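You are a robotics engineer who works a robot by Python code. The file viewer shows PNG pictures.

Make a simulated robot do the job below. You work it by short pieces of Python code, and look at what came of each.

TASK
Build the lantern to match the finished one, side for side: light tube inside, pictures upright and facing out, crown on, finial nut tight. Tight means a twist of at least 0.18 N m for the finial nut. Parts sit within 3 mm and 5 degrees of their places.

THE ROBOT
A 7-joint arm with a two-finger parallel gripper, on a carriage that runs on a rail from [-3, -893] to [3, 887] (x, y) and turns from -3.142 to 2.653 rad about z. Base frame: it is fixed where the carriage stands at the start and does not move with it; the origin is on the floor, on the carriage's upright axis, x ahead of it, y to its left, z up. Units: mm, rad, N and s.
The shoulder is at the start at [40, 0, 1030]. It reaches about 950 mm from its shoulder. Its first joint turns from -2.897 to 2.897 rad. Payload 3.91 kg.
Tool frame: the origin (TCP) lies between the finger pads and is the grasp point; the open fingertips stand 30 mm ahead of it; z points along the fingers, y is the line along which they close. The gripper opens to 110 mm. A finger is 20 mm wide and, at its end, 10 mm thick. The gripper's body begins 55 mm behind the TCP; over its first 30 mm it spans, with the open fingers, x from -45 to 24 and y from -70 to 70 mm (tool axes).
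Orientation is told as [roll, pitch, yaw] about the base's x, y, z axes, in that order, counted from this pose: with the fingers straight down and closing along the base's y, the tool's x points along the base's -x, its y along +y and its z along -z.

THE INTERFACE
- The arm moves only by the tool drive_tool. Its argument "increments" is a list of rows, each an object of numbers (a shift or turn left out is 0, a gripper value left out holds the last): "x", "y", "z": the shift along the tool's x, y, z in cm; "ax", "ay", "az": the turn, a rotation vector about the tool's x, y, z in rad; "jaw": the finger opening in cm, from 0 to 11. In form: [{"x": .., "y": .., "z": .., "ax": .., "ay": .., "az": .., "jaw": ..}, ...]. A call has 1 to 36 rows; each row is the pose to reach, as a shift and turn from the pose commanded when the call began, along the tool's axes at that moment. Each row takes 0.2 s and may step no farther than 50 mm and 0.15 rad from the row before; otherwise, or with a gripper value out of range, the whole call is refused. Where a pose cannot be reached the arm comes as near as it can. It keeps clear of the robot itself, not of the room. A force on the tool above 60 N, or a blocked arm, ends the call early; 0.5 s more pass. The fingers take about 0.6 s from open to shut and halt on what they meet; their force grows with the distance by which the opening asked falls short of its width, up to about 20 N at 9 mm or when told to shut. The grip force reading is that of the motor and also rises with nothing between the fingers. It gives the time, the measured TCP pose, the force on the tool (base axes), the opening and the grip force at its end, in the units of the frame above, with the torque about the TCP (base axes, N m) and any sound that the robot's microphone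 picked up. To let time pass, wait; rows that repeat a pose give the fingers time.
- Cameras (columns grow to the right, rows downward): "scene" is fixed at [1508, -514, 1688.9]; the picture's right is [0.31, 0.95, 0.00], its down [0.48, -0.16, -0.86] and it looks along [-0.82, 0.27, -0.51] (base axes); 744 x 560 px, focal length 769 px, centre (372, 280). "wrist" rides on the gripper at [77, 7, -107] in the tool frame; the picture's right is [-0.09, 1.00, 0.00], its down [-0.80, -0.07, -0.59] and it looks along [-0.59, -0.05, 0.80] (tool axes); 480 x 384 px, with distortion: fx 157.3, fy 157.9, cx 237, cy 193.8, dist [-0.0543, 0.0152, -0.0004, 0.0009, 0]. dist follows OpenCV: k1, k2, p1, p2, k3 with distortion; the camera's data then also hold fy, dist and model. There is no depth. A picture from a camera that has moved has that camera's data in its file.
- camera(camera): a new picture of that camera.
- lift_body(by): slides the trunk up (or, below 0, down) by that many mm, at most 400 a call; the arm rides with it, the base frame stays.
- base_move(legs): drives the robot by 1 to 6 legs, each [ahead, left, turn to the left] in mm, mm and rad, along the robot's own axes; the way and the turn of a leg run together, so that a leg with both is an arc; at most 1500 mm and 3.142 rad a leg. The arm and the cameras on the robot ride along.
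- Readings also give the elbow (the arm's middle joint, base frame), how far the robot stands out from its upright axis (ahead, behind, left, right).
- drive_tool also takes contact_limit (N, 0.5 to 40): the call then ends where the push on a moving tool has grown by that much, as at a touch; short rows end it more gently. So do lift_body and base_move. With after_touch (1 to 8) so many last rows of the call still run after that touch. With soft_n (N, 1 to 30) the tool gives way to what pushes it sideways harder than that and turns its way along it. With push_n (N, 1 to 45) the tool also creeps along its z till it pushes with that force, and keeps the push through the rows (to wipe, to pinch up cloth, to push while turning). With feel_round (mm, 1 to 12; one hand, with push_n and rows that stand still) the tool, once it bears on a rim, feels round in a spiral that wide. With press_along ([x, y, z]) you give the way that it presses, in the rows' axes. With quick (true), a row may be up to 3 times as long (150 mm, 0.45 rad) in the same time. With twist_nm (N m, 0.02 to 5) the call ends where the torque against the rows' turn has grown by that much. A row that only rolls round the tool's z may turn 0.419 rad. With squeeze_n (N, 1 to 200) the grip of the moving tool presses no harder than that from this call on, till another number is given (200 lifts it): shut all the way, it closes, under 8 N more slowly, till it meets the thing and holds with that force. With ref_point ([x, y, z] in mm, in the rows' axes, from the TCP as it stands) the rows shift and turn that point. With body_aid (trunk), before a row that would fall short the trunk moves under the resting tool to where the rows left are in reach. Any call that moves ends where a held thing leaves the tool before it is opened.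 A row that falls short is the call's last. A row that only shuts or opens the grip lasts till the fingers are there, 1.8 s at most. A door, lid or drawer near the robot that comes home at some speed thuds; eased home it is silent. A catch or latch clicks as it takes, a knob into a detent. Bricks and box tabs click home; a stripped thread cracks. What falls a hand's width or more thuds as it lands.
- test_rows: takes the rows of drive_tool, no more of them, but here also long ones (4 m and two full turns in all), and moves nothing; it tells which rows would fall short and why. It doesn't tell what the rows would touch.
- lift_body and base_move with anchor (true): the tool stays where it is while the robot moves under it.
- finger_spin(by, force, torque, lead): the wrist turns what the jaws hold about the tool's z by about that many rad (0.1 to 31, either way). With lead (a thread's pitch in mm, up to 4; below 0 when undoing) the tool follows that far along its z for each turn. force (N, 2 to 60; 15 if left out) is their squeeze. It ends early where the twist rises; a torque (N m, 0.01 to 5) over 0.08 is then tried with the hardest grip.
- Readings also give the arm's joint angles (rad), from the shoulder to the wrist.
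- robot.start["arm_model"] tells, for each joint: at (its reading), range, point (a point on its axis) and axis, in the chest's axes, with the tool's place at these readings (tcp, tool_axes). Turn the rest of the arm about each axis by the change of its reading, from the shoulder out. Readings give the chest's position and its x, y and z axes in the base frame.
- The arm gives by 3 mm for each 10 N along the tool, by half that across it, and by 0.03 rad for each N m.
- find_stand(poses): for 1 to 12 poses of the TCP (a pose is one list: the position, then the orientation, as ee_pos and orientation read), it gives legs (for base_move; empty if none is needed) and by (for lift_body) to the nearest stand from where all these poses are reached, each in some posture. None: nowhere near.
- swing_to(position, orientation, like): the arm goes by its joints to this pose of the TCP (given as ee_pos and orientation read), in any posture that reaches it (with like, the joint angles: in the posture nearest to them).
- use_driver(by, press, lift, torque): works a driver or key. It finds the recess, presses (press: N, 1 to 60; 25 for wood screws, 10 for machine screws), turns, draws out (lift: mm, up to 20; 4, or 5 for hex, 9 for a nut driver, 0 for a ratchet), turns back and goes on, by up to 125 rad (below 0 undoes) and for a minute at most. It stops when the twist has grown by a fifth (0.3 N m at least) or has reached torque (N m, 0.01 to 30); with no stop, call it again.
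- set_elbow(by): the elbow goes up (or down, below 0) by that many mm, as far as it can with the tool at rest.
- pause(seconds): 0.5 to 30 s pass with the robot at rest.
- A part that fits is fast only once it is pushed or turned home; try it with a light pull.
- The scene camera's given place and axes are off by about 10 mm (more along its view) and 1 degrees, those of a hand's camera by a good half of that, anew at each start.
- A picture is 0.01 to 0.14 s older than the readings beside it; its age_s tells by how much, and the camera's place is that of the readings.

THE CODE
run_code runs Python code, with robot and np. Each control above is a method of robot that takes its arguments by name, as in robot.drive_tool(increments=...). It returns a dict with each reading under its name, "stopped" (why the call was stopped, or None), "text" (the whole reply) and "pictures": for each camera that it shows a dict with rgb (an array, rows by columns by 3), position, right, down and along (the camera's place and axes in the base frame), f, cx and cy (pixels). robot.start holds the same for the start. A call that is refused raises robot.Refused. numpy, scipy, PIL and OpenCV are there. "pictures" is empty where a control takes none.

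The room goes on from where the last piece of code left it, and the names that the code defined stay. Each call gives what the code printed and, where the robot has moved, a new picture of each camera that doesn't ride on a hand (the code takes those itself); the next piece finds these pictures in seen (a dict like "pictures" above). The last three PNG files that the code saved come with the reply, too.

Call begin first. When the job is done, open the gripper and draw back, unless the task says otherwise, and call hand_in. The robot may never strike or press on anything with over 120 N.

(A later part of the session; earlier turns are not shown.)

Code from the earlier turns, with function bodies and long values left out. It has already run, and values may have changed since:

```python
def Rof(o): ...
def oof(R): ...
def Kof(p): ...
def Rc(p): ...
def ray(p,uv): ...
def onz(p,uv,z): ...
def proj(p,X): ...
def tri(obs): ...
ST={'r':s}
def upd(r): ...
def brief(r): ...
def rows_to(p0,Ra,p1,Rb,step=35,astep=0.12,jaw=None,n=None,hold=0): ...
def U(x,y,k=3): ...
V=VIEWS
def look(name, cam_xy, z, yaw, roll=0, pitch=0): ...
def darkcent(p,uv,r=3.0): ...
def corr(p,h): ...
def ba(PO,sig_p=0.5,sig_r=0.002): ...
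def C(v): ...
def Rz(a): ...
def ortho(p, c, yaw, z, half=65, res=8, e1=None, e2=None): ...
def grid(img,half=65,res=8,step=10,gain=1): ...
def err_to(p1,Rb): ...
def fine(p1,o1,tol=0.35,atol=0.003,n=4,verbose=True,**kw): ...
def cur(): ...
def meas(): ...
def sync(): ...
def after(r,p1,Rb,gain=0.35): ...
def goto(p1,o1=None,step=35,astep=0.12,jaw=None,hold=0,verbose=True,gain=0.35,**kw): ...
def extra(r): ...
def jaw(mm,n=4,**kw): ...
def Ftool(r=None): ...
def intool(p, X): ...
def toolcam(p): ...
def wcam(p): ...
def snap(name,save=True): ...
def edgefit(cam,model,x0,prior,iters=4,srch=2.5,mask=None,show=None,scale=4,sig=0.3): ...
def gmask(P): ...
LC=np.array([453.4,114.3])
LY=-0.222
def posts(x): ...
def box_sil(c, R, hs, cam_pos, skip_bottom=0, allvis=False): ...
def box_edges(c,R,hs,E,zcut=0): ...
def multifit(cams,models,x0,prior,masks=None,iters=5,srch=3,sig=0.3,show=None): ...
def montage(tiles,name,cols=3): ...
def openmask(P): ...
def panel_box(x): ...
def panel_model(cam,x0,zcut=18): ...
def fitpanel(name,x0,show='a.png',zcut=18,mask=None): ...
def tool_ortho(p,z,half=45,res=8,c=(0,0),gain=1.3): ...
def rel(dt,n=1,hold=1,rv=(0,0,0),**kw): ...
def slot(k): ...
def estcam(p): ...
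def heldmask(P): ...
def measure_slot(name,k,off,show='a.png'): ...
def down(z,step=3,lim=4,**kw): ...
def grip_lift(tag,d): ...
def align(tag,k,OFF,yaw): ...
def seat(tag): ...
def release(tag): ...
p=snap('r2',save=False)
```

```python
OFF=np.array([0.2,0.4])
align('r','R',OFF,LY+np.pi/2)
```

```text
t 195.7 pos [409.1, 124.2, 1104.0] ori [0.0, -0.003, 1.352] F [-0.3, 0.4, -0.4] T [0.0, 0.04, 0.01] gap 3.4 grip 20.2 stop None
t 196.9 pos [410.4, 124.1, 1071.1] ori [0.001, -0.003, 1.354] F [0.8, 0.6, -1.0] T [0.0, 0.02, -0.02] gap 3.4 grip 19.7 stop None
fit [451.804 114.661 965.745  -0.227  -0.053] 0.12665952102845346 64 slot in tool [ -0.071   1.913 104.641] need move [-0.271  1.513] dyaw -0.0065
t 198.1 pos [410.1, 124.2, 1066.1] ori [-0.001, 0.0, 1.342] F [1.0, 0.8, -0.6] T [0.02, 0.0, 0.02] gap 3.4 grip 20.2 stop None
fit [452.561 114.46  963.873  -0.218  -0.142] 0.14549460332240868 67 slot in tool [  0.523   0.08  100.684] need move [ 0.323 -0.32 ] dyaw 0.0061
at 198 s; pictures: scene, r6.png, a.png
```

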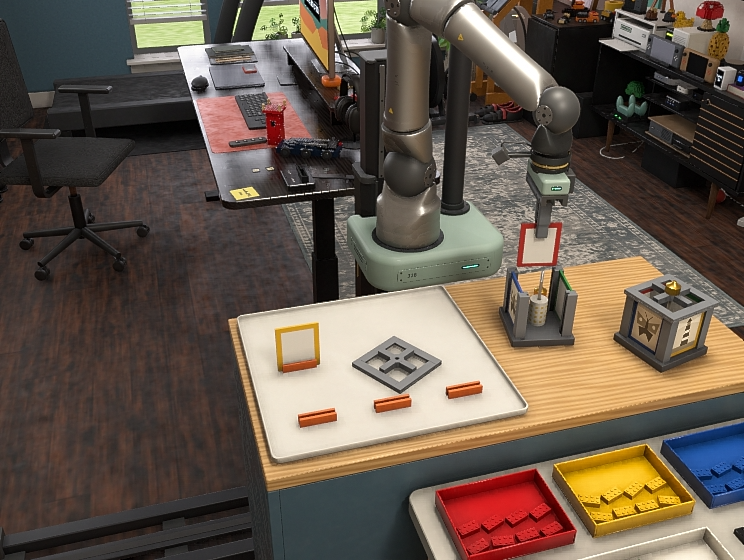

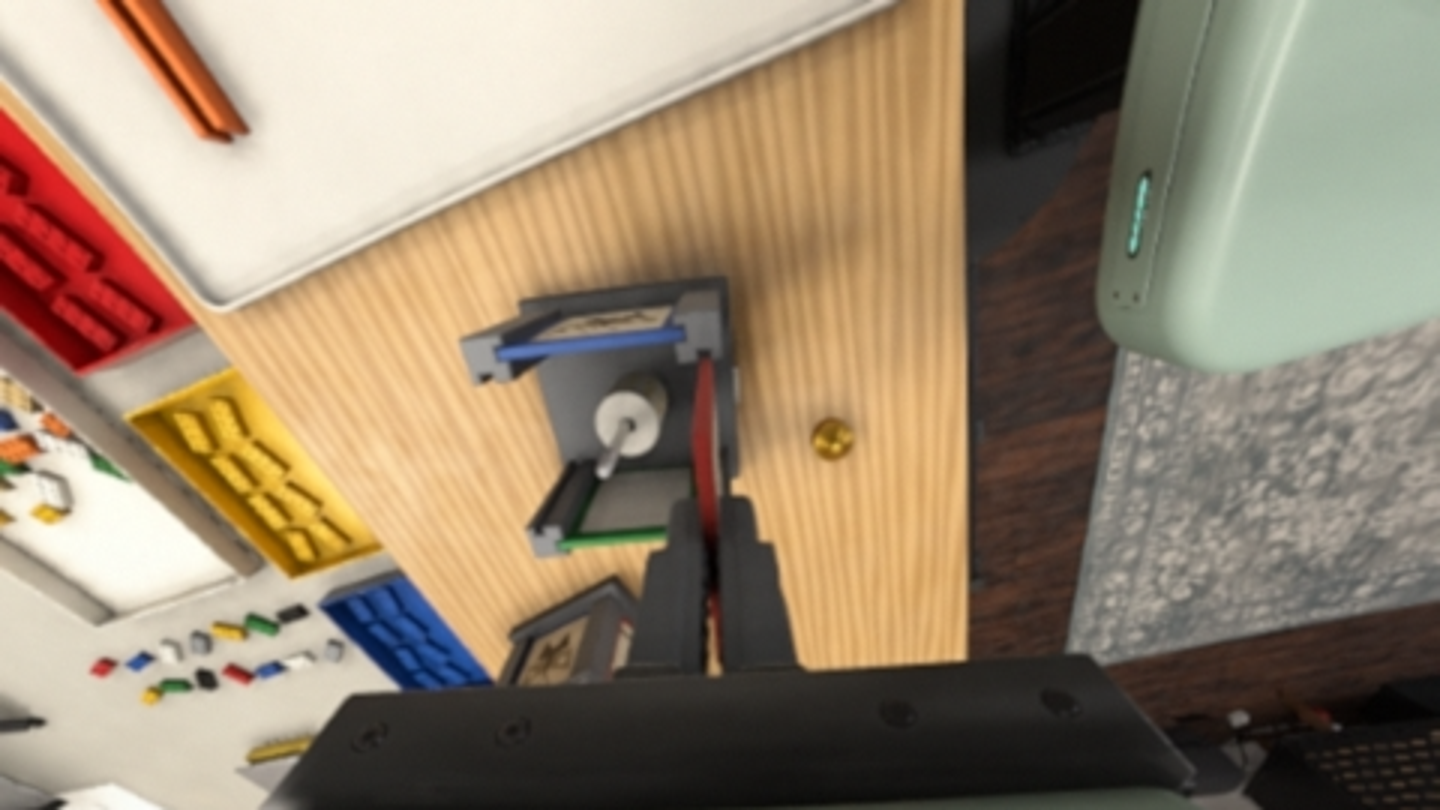

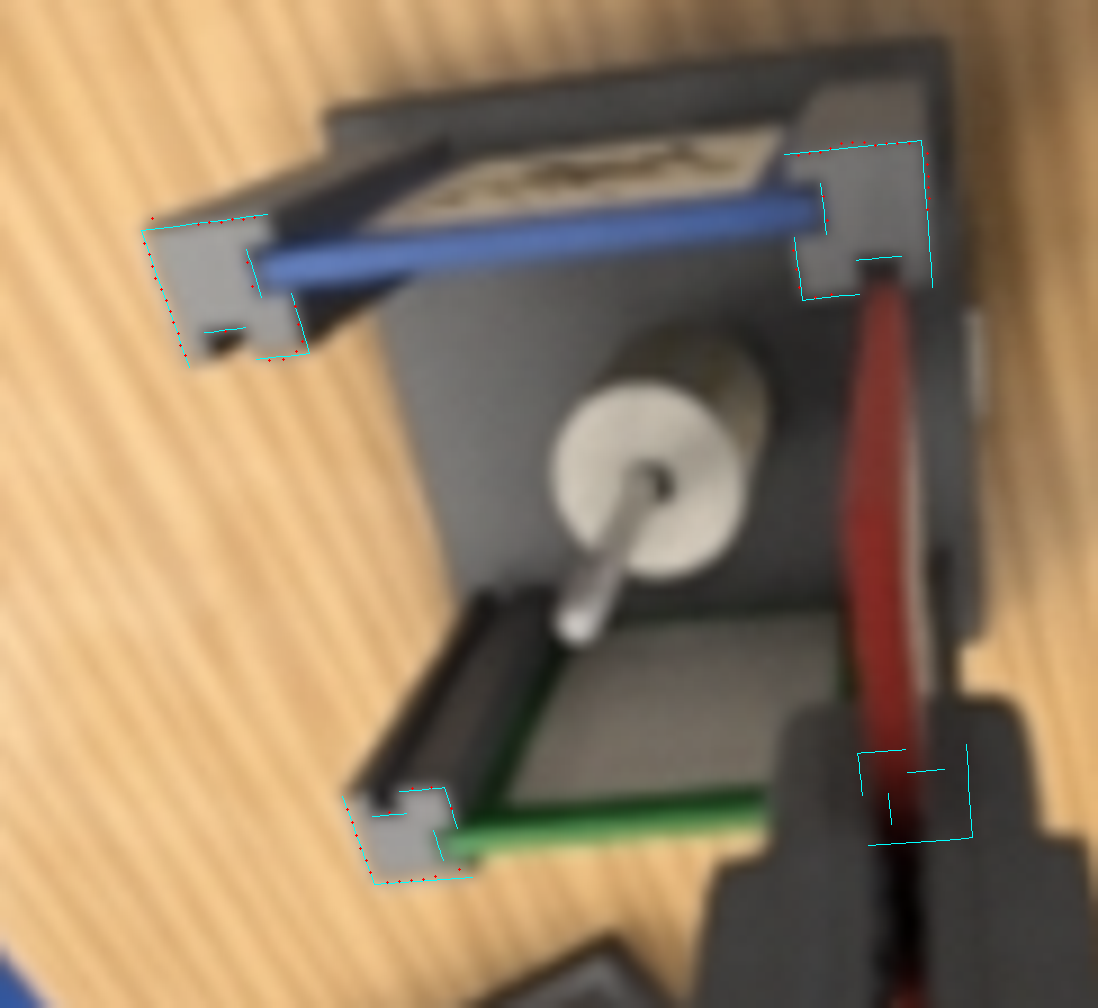

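```python
rel([0.1,-0.1,3.5],step=1,contact_limit=2.5,gain=0.1)
snap('r6',save=False);d,dy=measure_slot('r6','R',OFF,show=None)
if np.abs(d).max()>0.7:
    rel([d[0]*.6,d[1]*.6,0],gain=0.1)
    snap('r6',save=False);d,dy=measure_slot('r6','R',OFF,show=None)
r=rel([0,0,13],step=1,contact_limit=2.5,gain=0.1);print(Ftool())
snap('r7')
```

```text
t 199.3 pos [409.3, 125.2, 1062.3] ori [-0.001, 0.0, 1.344] F [-0.3, 0.2, -0.6] T [0.01, -0.07, 0.0] gap 3.4 grip 19.9 stop None
fit [452.643 114.782 964.058  -0.219  -0.16 ] 0.12675531947441804 70 slot in tool [ 0.131  0.206 97.123] need move [-0.069 -0.194] dyaw 0.0057
t 201.2 pos [408.2, 123.6, 1059.9] ori [-0.001, 0.0, 1.344] F [0.3, 1.0, -0.6] T [0.0, 0.0, 0.0] gap 3.4 grip 19.5 stop stopped in row 7: the force on the tool changed by as much as was asked; the commanded pose now lies on the row's line, as far along as the tool got
(array([-1.042, -0.067,  0.6  ]), array([0., 0., 0.]))
at 201 s; pictures: scene, r7.png
```

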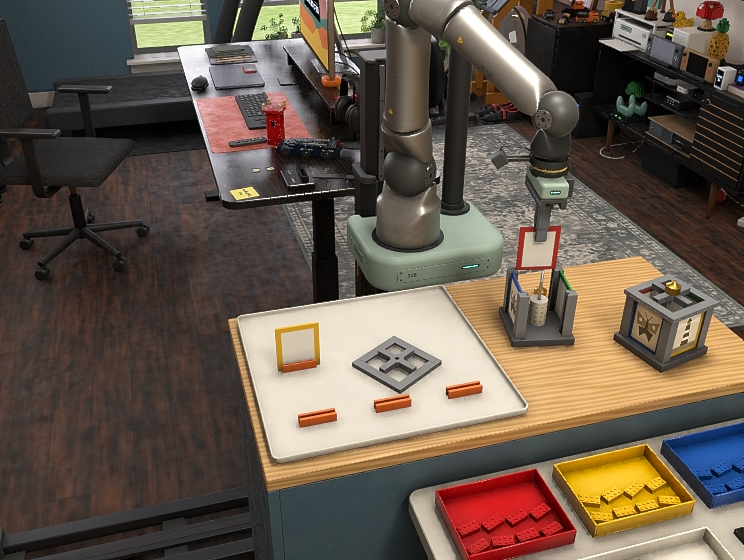

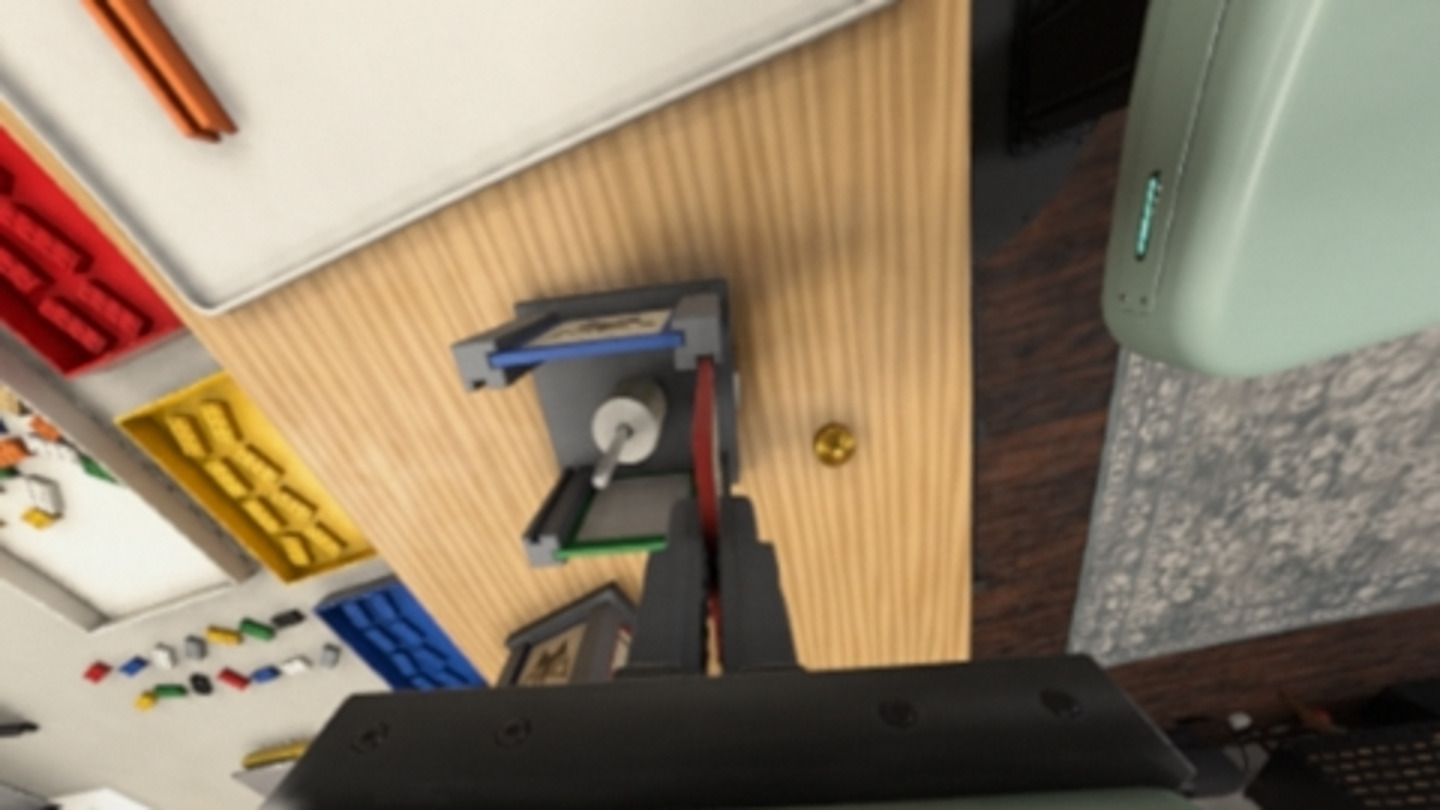

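```python
d,dy=measure_slot('r7','R',OFF,show='a.png')
def zoomtool(p,z,c=(37,0),half=15,res=20,gain=1.6):
    return tool_ortho(p,z,half,res,c,gain)
montage([zoomtool(V[v],z) for z in (94,6) for v in ('r4','r6','r7','g6')],'b.png',4)
```

```text
fit [452.396 113.908 966.812  -0.222  -0.107] 0.14384953200661937 68 slot in tool [-0.272 -0.151 93.088] need move [-0.472 -0.551] dyaw 0.0049
at 201 s; pictures: a.png
```

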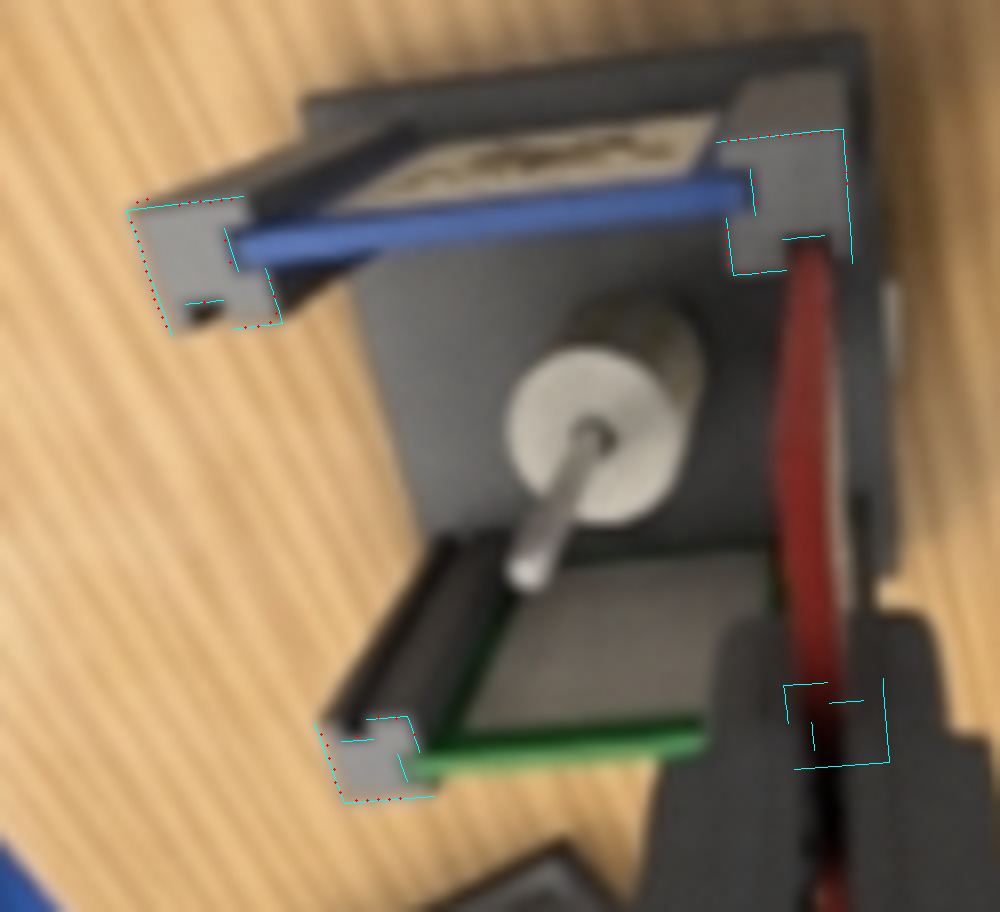

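View /workdir/runs/start0/b.png

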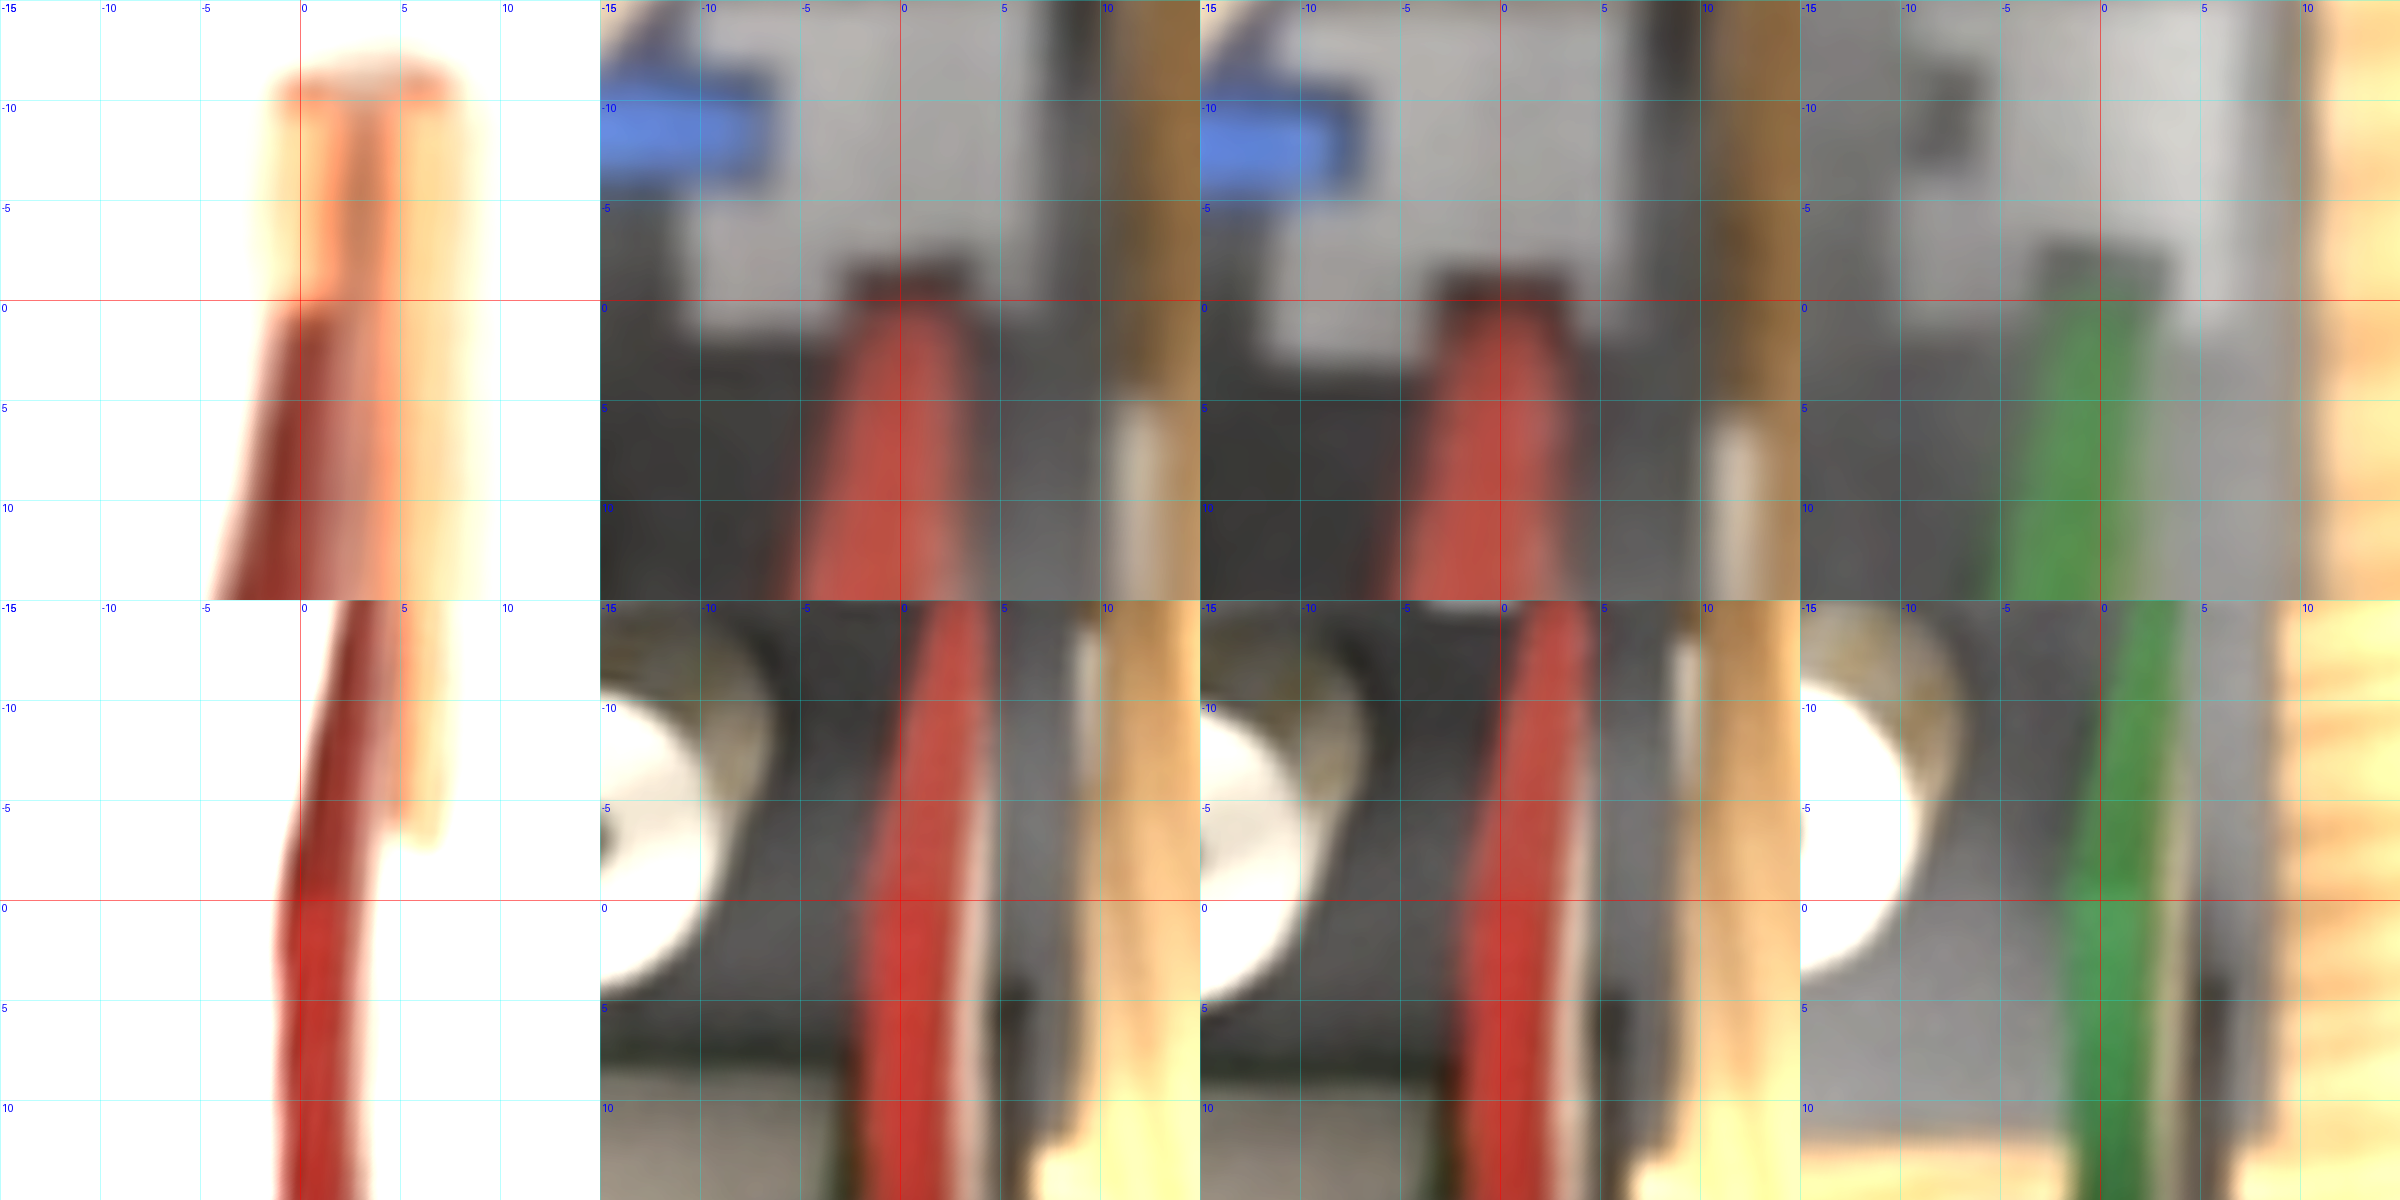

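```python
rel([-0.2,-0.5,-2],rv=(0,0,-0.005),gain=0.1)
snap('r6',save=False);d,dy=measure_slot('r6','R',OFF,show=None)
if np.abs(d).max()>0.6:
    rel([d[0]*.6,d[1]*.6,0],gain=0.1)
    snap('r6',save=False);d,dy=measure_slot('r6','R',OFF,show=None)
r=rel([0,0,12],step=1,contact_limit=2.5,gain=0.1);print(Ftool())
snap('r7');d,dy=measure_slot('r7','R',OFF,show=None)
```

```text
t 201.8 pos [408.2, 125.0, 1060.2] ori [-0.001, 0.0, 1.342] F [0.7, -0.2, -0.6] T [-0.04, 0.0, 0.02] gap 3.4 grip 19.7 stop None
fit [453.074 114.484 967.219  -0.218  -0.063] 0.12572114573630166 68 slot in tool [-0.495 -0.267 94.512] need move [-0.695 -0.667] dyaw 0.0045
t 202.2 pos [409.8, 124.8, 1060.5] ori [0.001, -0.002, 1.354] F [1.0, 0.3, -1.4] T [0.02, 0.02, 0.0] gap 3.4 grip 19.8 stop None
fit [452.173 113.771 967.082  -0.223  -0.133] 0.1217733832142475 68 slot in tool [ 0.71   0.885 94.525] need move [0.51  0.485] dyaw -0.0006
t 203.6 pos [409.7, 123.8, 1059.3] ori [0.001, -0.002, 1.354] F [-0.4, -1.2, -0.6] T [-0.03, 0.0, 0.01] gap 3.4 grip 19.6 stop stopped in row 4: the force on the tool changed by as much as was asked; the commanded pose now lies on the row's line, as far along as the tool got
(array([1.259, 0.132, 0.598]), array([ 0.006,  0.029, -0.01 ]))
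fit [452.965 114.498 965.591  -0.22   -0.084] 0.12923013472353234 72 slot in tool [-0.16   0.653 93.71 ] need move [-0.36   0.253] dyaw -0.0028
at 204 s; pictures: scene, r7.png
```

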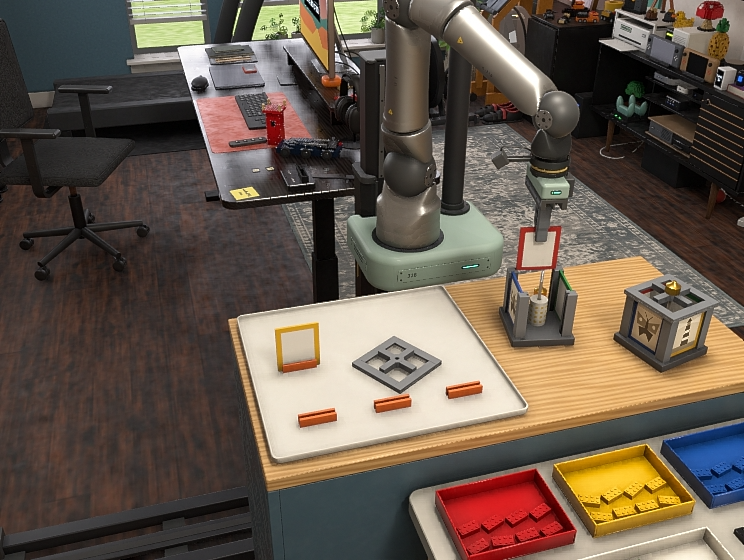

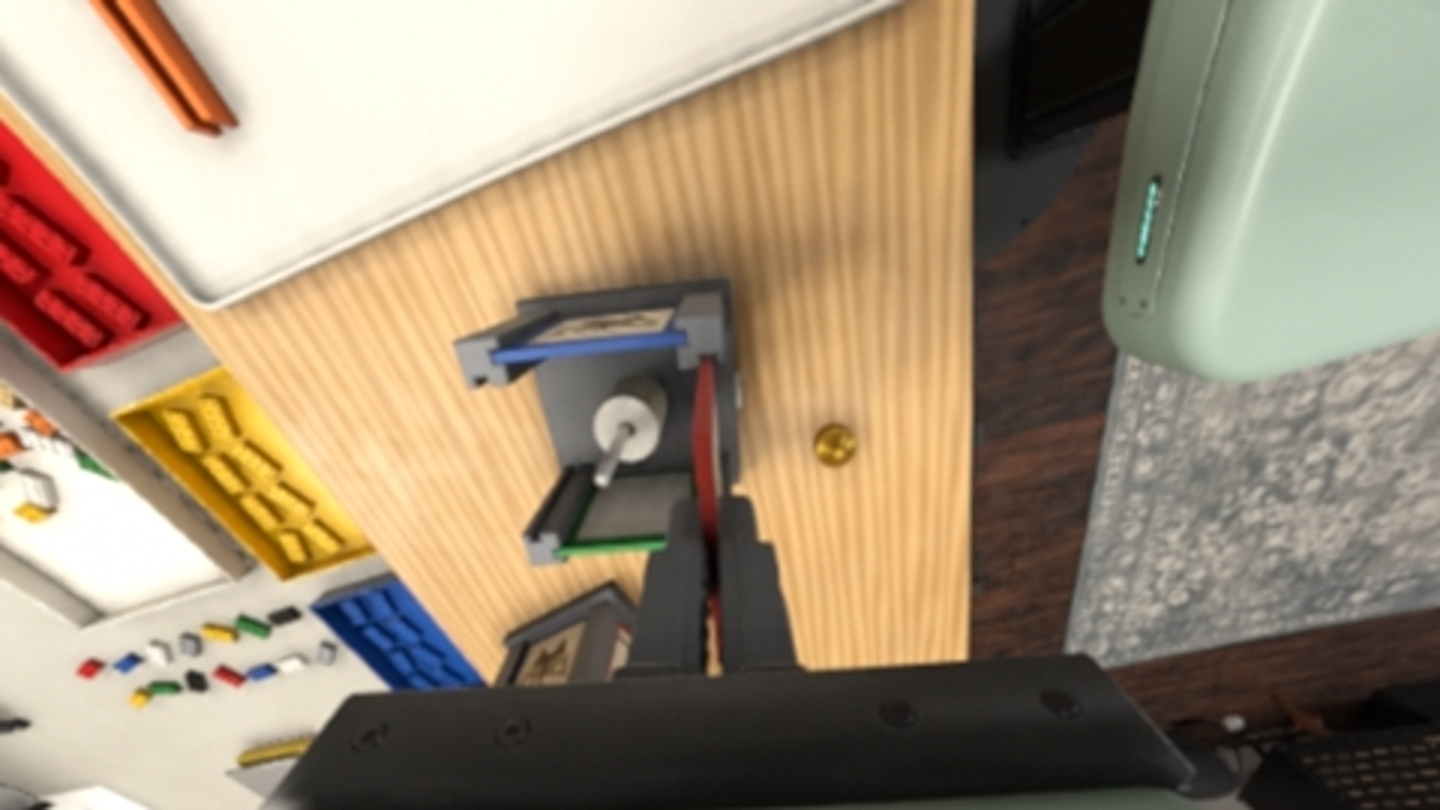

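```python
def feel():
    r=upd(robot.pause(seconds=1.0)); F,T=Ftool(); 
    Ts=[T]
    for i in range(2):
        r=upd(robot.pause(seconds=0.5)); Ts.append(Ftool()[1])
    T=np.mean(Ts,0); print('z',r['ee_pos'],'Ftool',F,'Ttool',T); return F,T
feel()
rel([0,0,1.0],gain=0.0,hold=2);feel()
snap('r7',save=False);d,dy=measure_slot('r7','R',OFF,show=None)
```

```text
z [409.7, 123.8, 1059.3] Ftool [-0.13   0.336  0.401] Ttool [-0.005  0.025  0.007]
t 206.3 pos [409.8, 123.9, 1059.2] ori [0.001, -0.001, 1.352] F [-1.1, -1.8, 3.5] T [-0.09, 0.04, -0.01] gap 3.4 grip 20.1 stop None
z [409.8, 123.9, 1059.1] Ftool [ 3.062  0.851 -2.398] Ttool [-0.015  0.133  0.003]
fit [452.969 114.658 964.992  -0.219  -0.096] 0.11573887841635616 70 slot in tool [-0.292  0.683 93.309] need move [-0.492  0.283] dyaw -0.0023
at 208 s; pictures: scene
```

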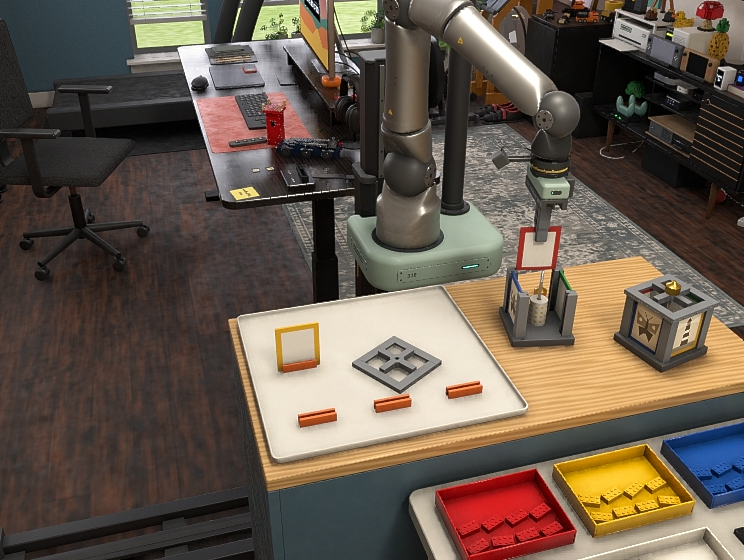

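```python
rel([0.8,0.1,-2.5],gain=0.1)
OFF=np.array([-0.7,0.4])
snap('r6',save=False);d,dy=measure_slot('r6','R',OFF,show=None)
r=rel([0,0,12],step=1,contact_limit=3,gain=0.1);print(Ftool())
snap('r7');d,dy=measure_slot('r7','R',OFF,show=None)
```

```text
t 208.8 pos [410.0, 124.4, 1060.4] ori [0.0, -0.002, 1.351] F [-0.4, 0.0, -0.3] T [0.02, -0.02, -0.01] gap 3.4 grip 20.2 stop None
fit [452.832 113.501 966.332  -0.221  -0.093] 0.12698809308727677 69 slot in tool [ 0.129  0.505 94.427] need move [0.829 0.105] dyaw -0.0038
t 211.8 pos [411.0, 123.9, 1050.5] ori [0.003, -0.001, 1.35] F [-1.0, -0.5, -0.6] T [0.04, 0.14, 0.0] gap 3.4 grip 19.9 stop None
(array([0.707, 0.864, 0.602]), array([-0.145, -0.008,  0.   ]))
fit [452.952 114.035 965.487  -0.221  -0.165] 0.1874113772573825 72 slot in tool [-0.346  0.618 83.447] need move [0.354 0.218] dyaw -0.0039
at 212 s; pictures: scene, r7.png
```

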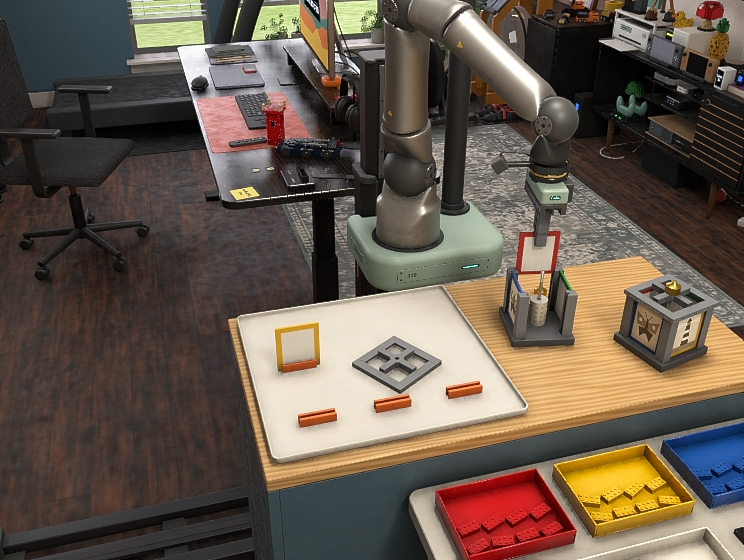

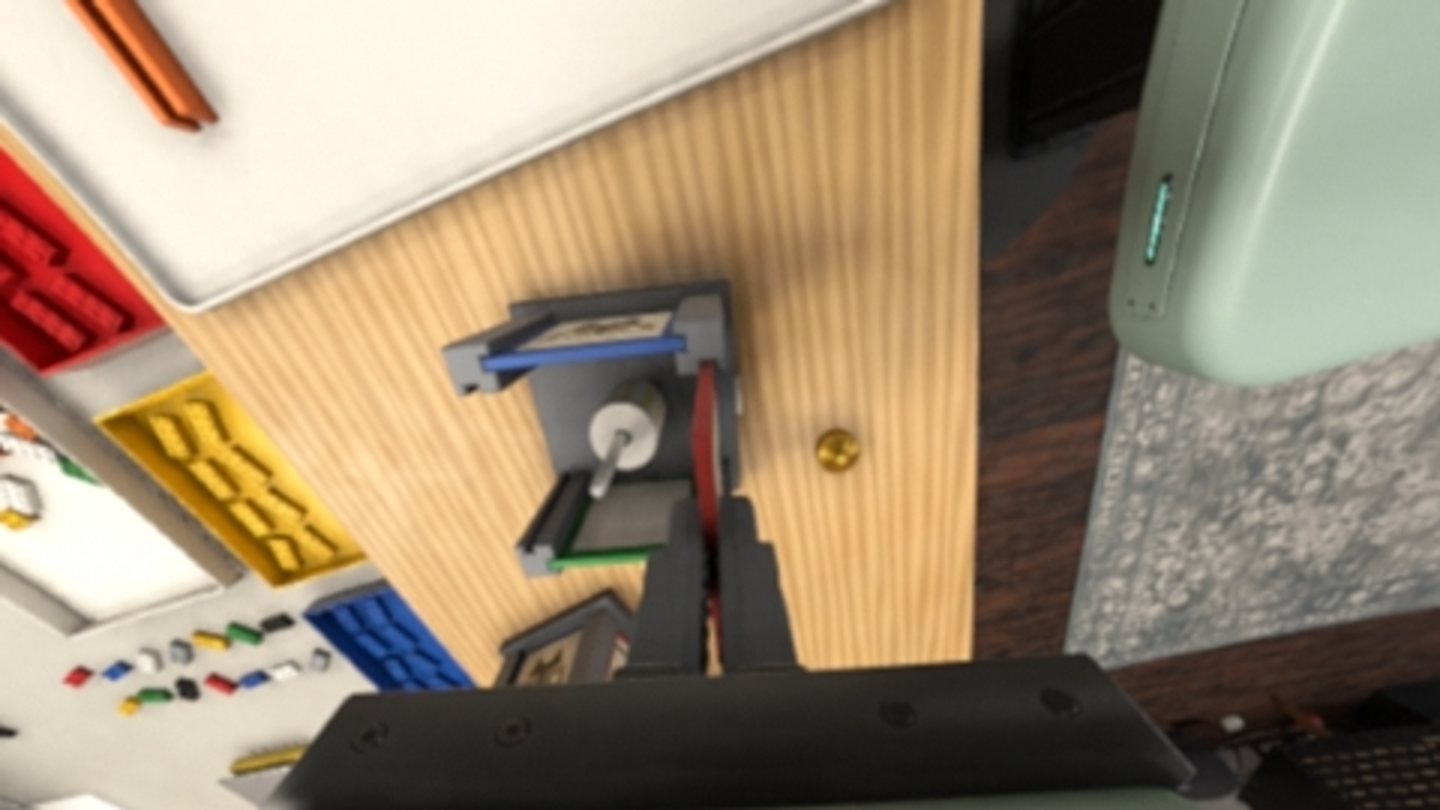

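```python
def slide(zend=975):
    for i in range(12):
        p0,Ra=cur()
        if p0[2]<zend+1: break
        F=np.array(ST['r']['force']); c=np.clip(F[:2]*0.2,-0.6,0.6)*(np.abs(F[:2])>0.8)
        r=goto([p0[0]+c[0],p0[1]+c[1],max(zend,p0[2]-19)],Ra,step=3,contact_limit=6,hold=2,gain=0.05)
        if r['stopped'] and r['ee_pos'][2]>p0[2]-1: print('stuck');return False
    r=down(965,1,4); print(Ftool()); return True
rel([0.1,0.3,0],gain=0.05,hold=2)
slide()
snap('r8')
```

```text
t 212.5 pos [409.1, 123.6, 1048.9] ori [0.001, -0.001, 1.35] F [-0.4, 0.8, 0.1] T [0.04, 0.05, -0.02] gap 3.4 grip 20.2 stop None
t 214.5 pos [409.6, 124.3, 1029.5] ori [0.002, -0.003, 1.348] F [-0.1, -0.2, -0.7] T [0.02, -0.02, 0.02] gap 3.4 grip 19.3 stop None
t 216.5 pos [409.7, 123.1, 1010.2] ori [0.002, -0.001, 1.348] F [0.3, -0.2, -0.2] T [-0.06, 0.07, 0.0] gap 3.4 grip 20.1 stop None
t 218.5 pos [408.0, 122.1, 991.4] ori [0.002, -0.001, 1.35] F [0.3, 0.5, -0.3] T [-0.02, -0.02, 0.0] gap 3.4 grip 20.1 stop None
t 220.3 pos [408.5, 123.6, 973.7] ori [0.002, -0.001, 1.35] F [-0.2, -1.0, 0.6] T [0.0, 0.01, -0.05] gap 3.4 grip 20.1 stop None
t 222.0 pos [410.1, 122.8, 970.4] ori [0.002, -0.001, 1.35] F [0.7, -0.3, 0.9] T [-0.03, 0.01, -0.01] gap 3.4 grip 20.1 stop stopped in row 6: the force on the tool changed by as much as was asked; the commanded pose now lies on the row's line, as far along as the tool got
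(array([ 0.139, -0.747, -0.902]), array([-0.003,  0.031,  0.01 ]))
at 222 s; pictures: scene, r8.png
```

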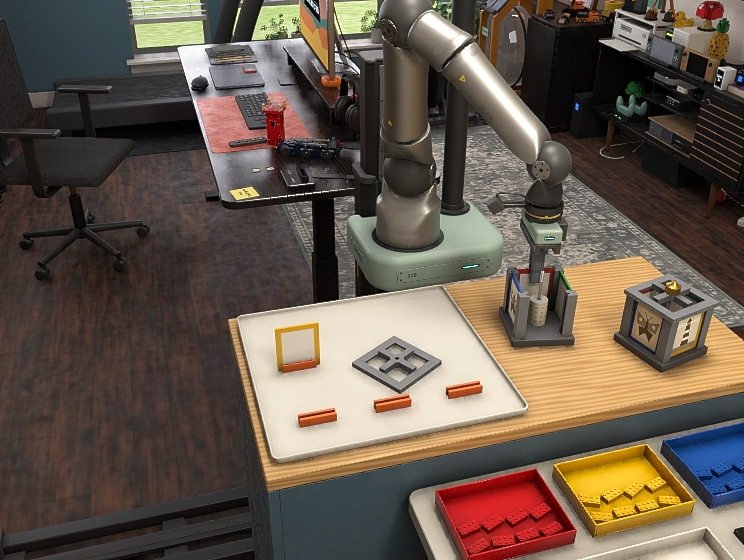

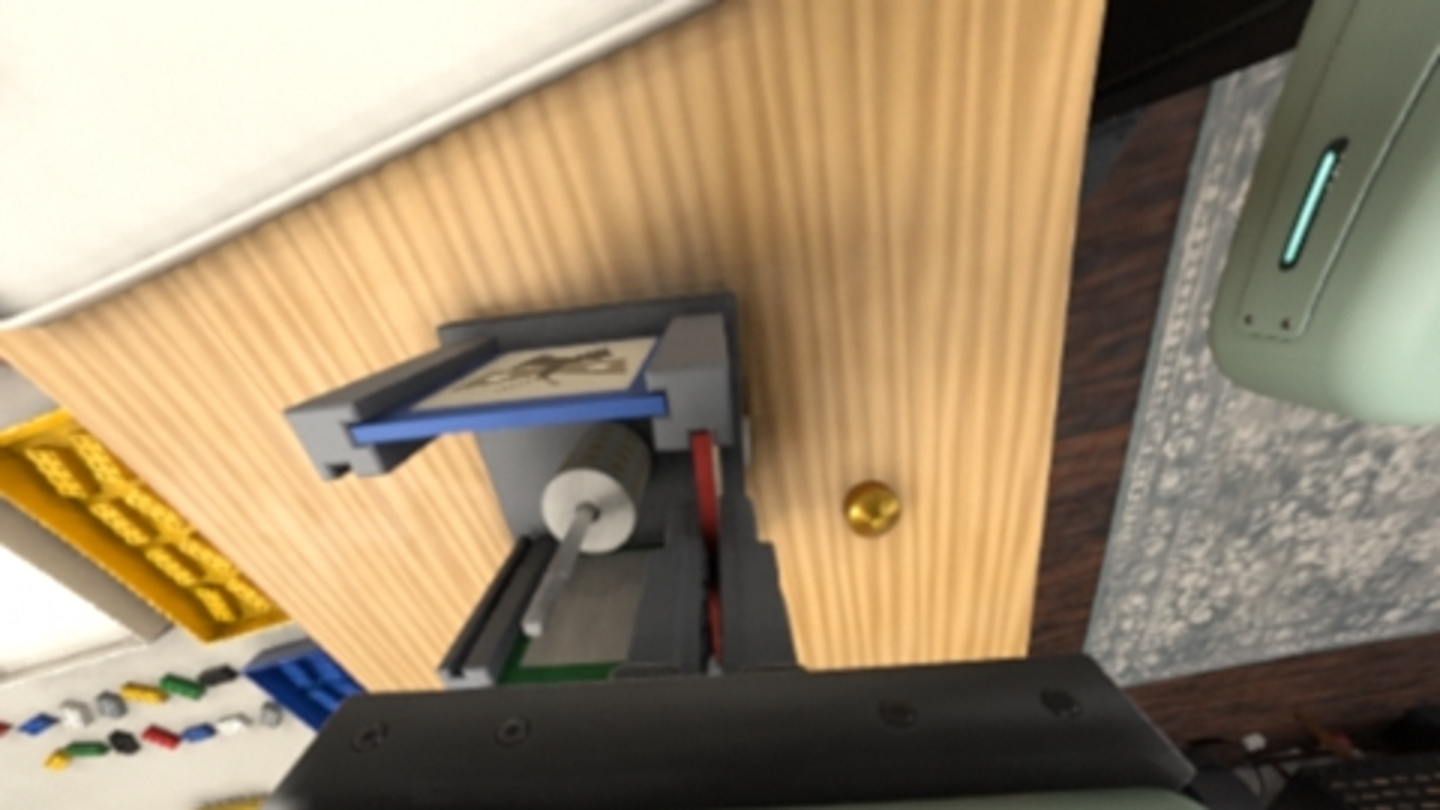

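```python
release('r')
goto([449.3,-339.3,1075],[0,0,-np.pi/2],jaw=24)
goto([449.3,-339.3,995],[0,0,-np.pi/2],step=15,hold=1)
p=snap('y1')
montage([tool_ortho(p,cur()[0][2]-951),tool_ortho(p,cur()[0][2]-863)],'b.png')
```

```text
t 223.0 pos [410.1, 122.7, 970.4] ori [0.002, -0.001, 1.35] F [-0.1, 0.3, 0.1] T [0.04, 0.02, -0.01] gap 18.0 grip 0.0 stop None
t 225.4 pos [408.7, 123.6, 1017.5] ori [0.001, -0.001, 1.35] F [0.3, 0.1, -0.3] T [-0.04, 0.04, 0.0] gap 18.0 grip 0.0 stop None
t 226.7 pos [408.2, 123.5, 1076.8] ori [0.002, -0.001, 1.35] F [0.7, 0.3, -0.3] T [-0.04, 0.0, 0.0] gap 18.0 grip 0.0 stop None
(array([453.828, 114.766, 965.523,  -0.225,  -0.111]), 0.13659530994954638, 62)
t 232.2 pos [450.3, -340.4, 1075.9] ori [-0.005, 0.001, -1.574] F [-0.4, -0.1, -0.3] T [-0.04, 0.0, -0.02] gap 24.1 grip 0.0 stop None
t 233.8 pos [449.8, -338.4, 993.6] ori [-0.003, 0.002, -1.572] F [-0.8, -0.3, -0.1] T [0.02, 0.02, -0.01] gap 24.1 grip 0.0 stop None
at 234 s; pictures: scene, r9.png, y1.png, b.png
```

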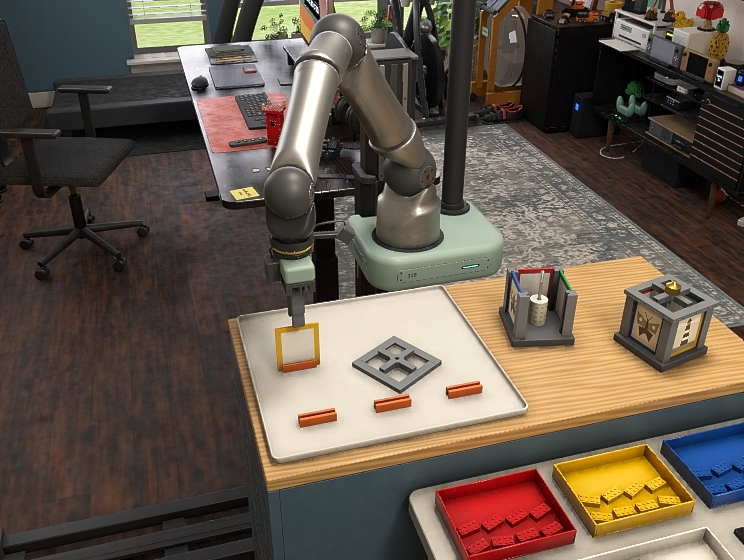

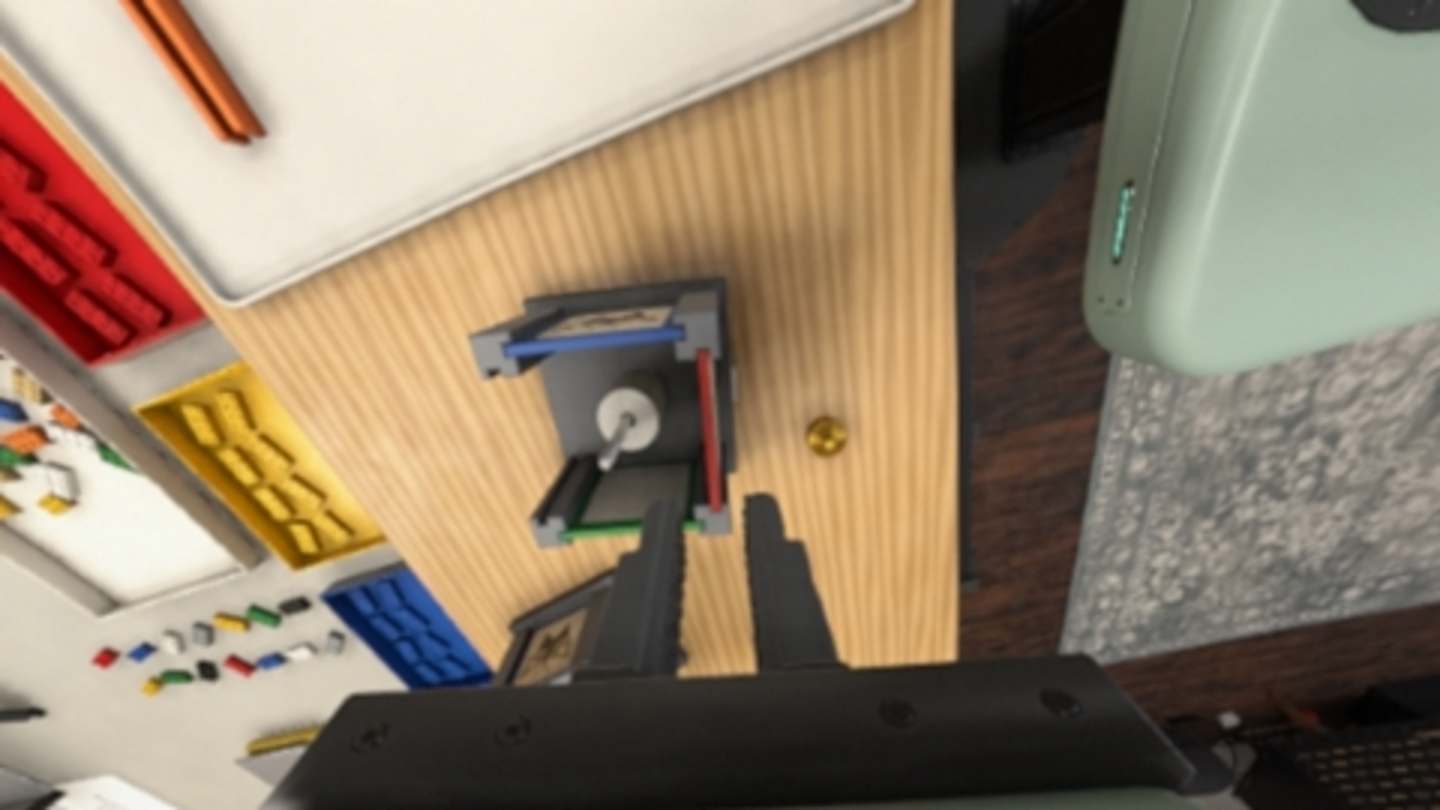

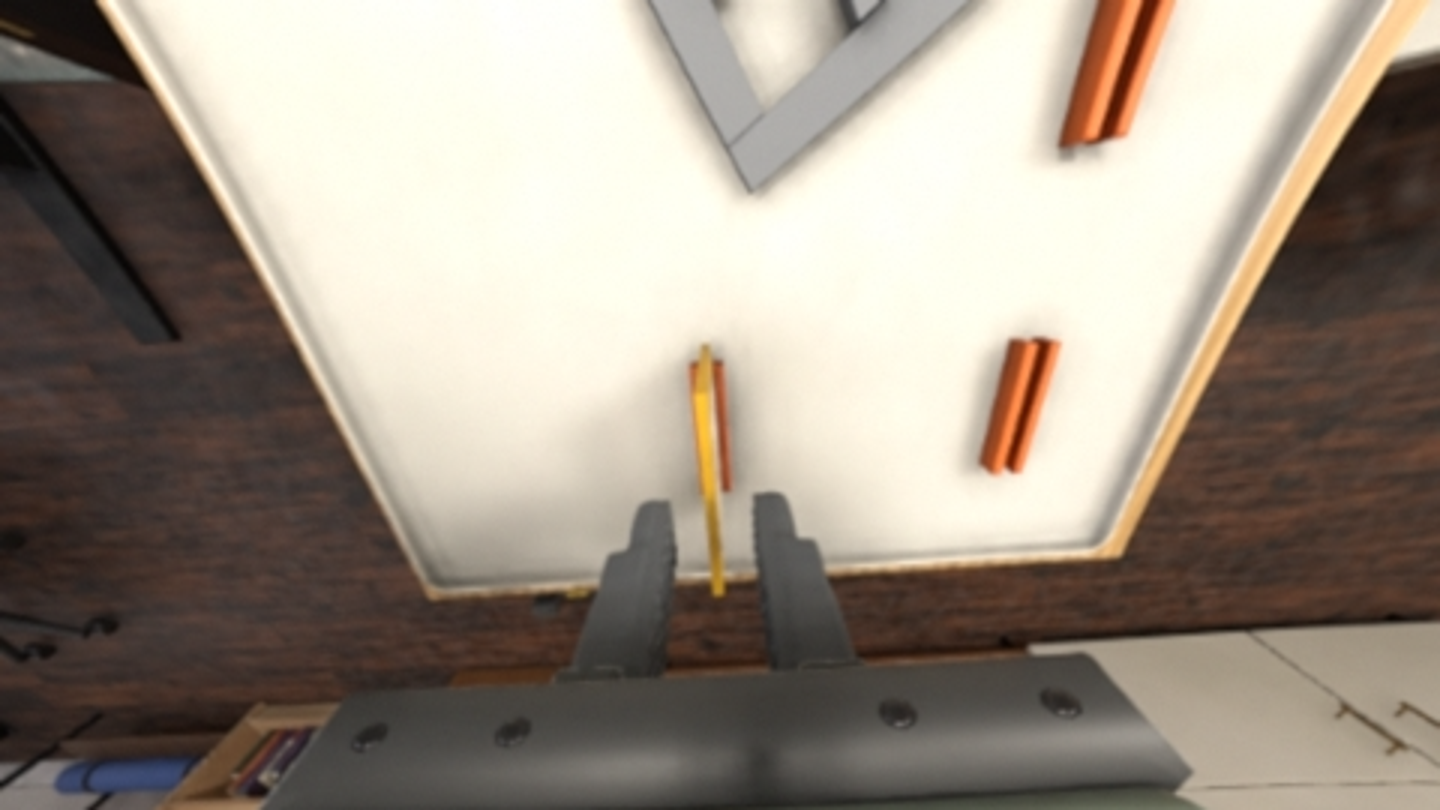

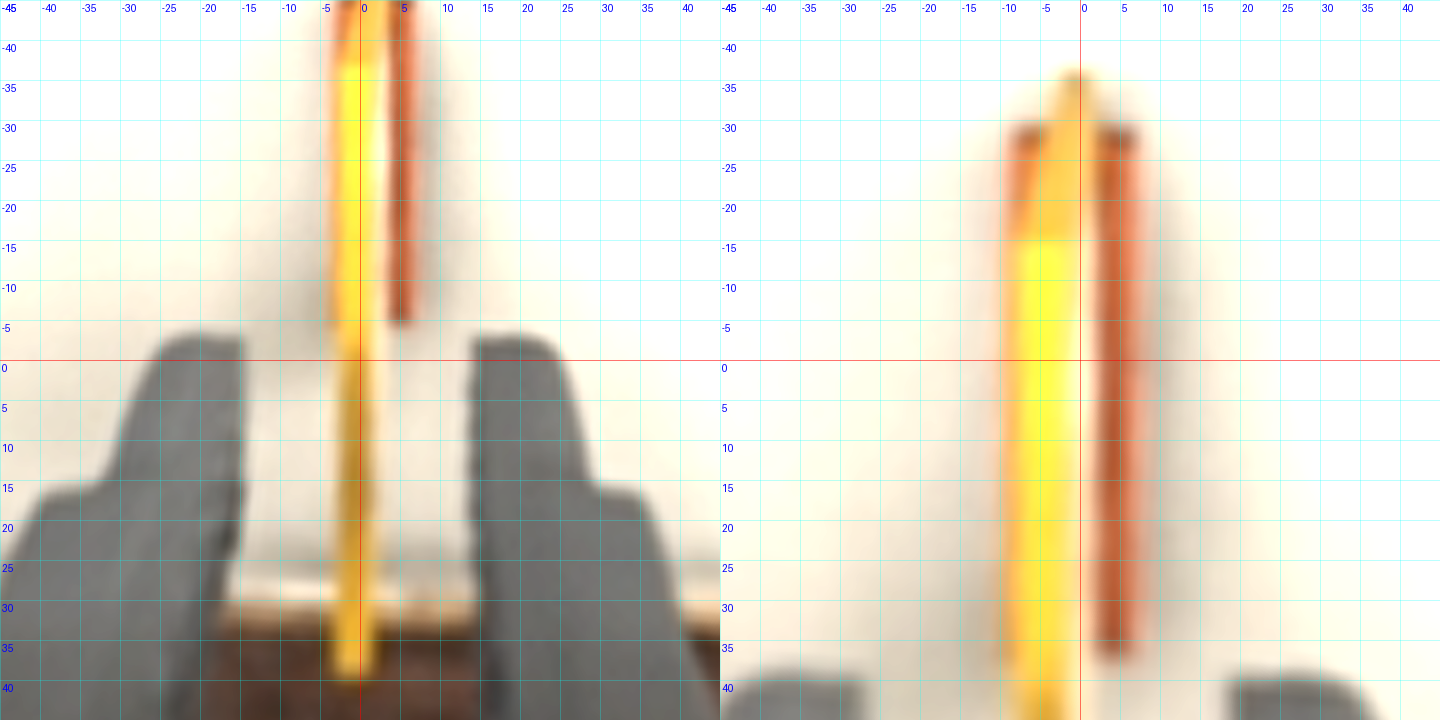

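```python
rel([-0.6,-0.8,3],gain=0.1)
r=down(957,5,3,hold=1)
p=snap('y2',save=False)
montage([tool_ortho(p,cur()[0][2]-951,gain=1),tool_ortho(p,cur()[0][2]-863,gain=1)],'b.png')
```

```text
t 234.3 pos [450.1, -340.5, 990.8] ori [-0.003, 0.003, -1.572] F [-0.5, 0.1, -0.3] T [0.03, -0.02, 0.02] gap 24.1 grip 0.2 stop None
t 236.1 pos [448.7, -338.0, 957.1] ori [-0.003, 0.003, -1.572] F [0.5, 0.4, 0.6] T [-0.01, -0.01, 0.03] gap 24.1 grip 0.0 stop None
at 236 s; pictures: scene, b.png
```

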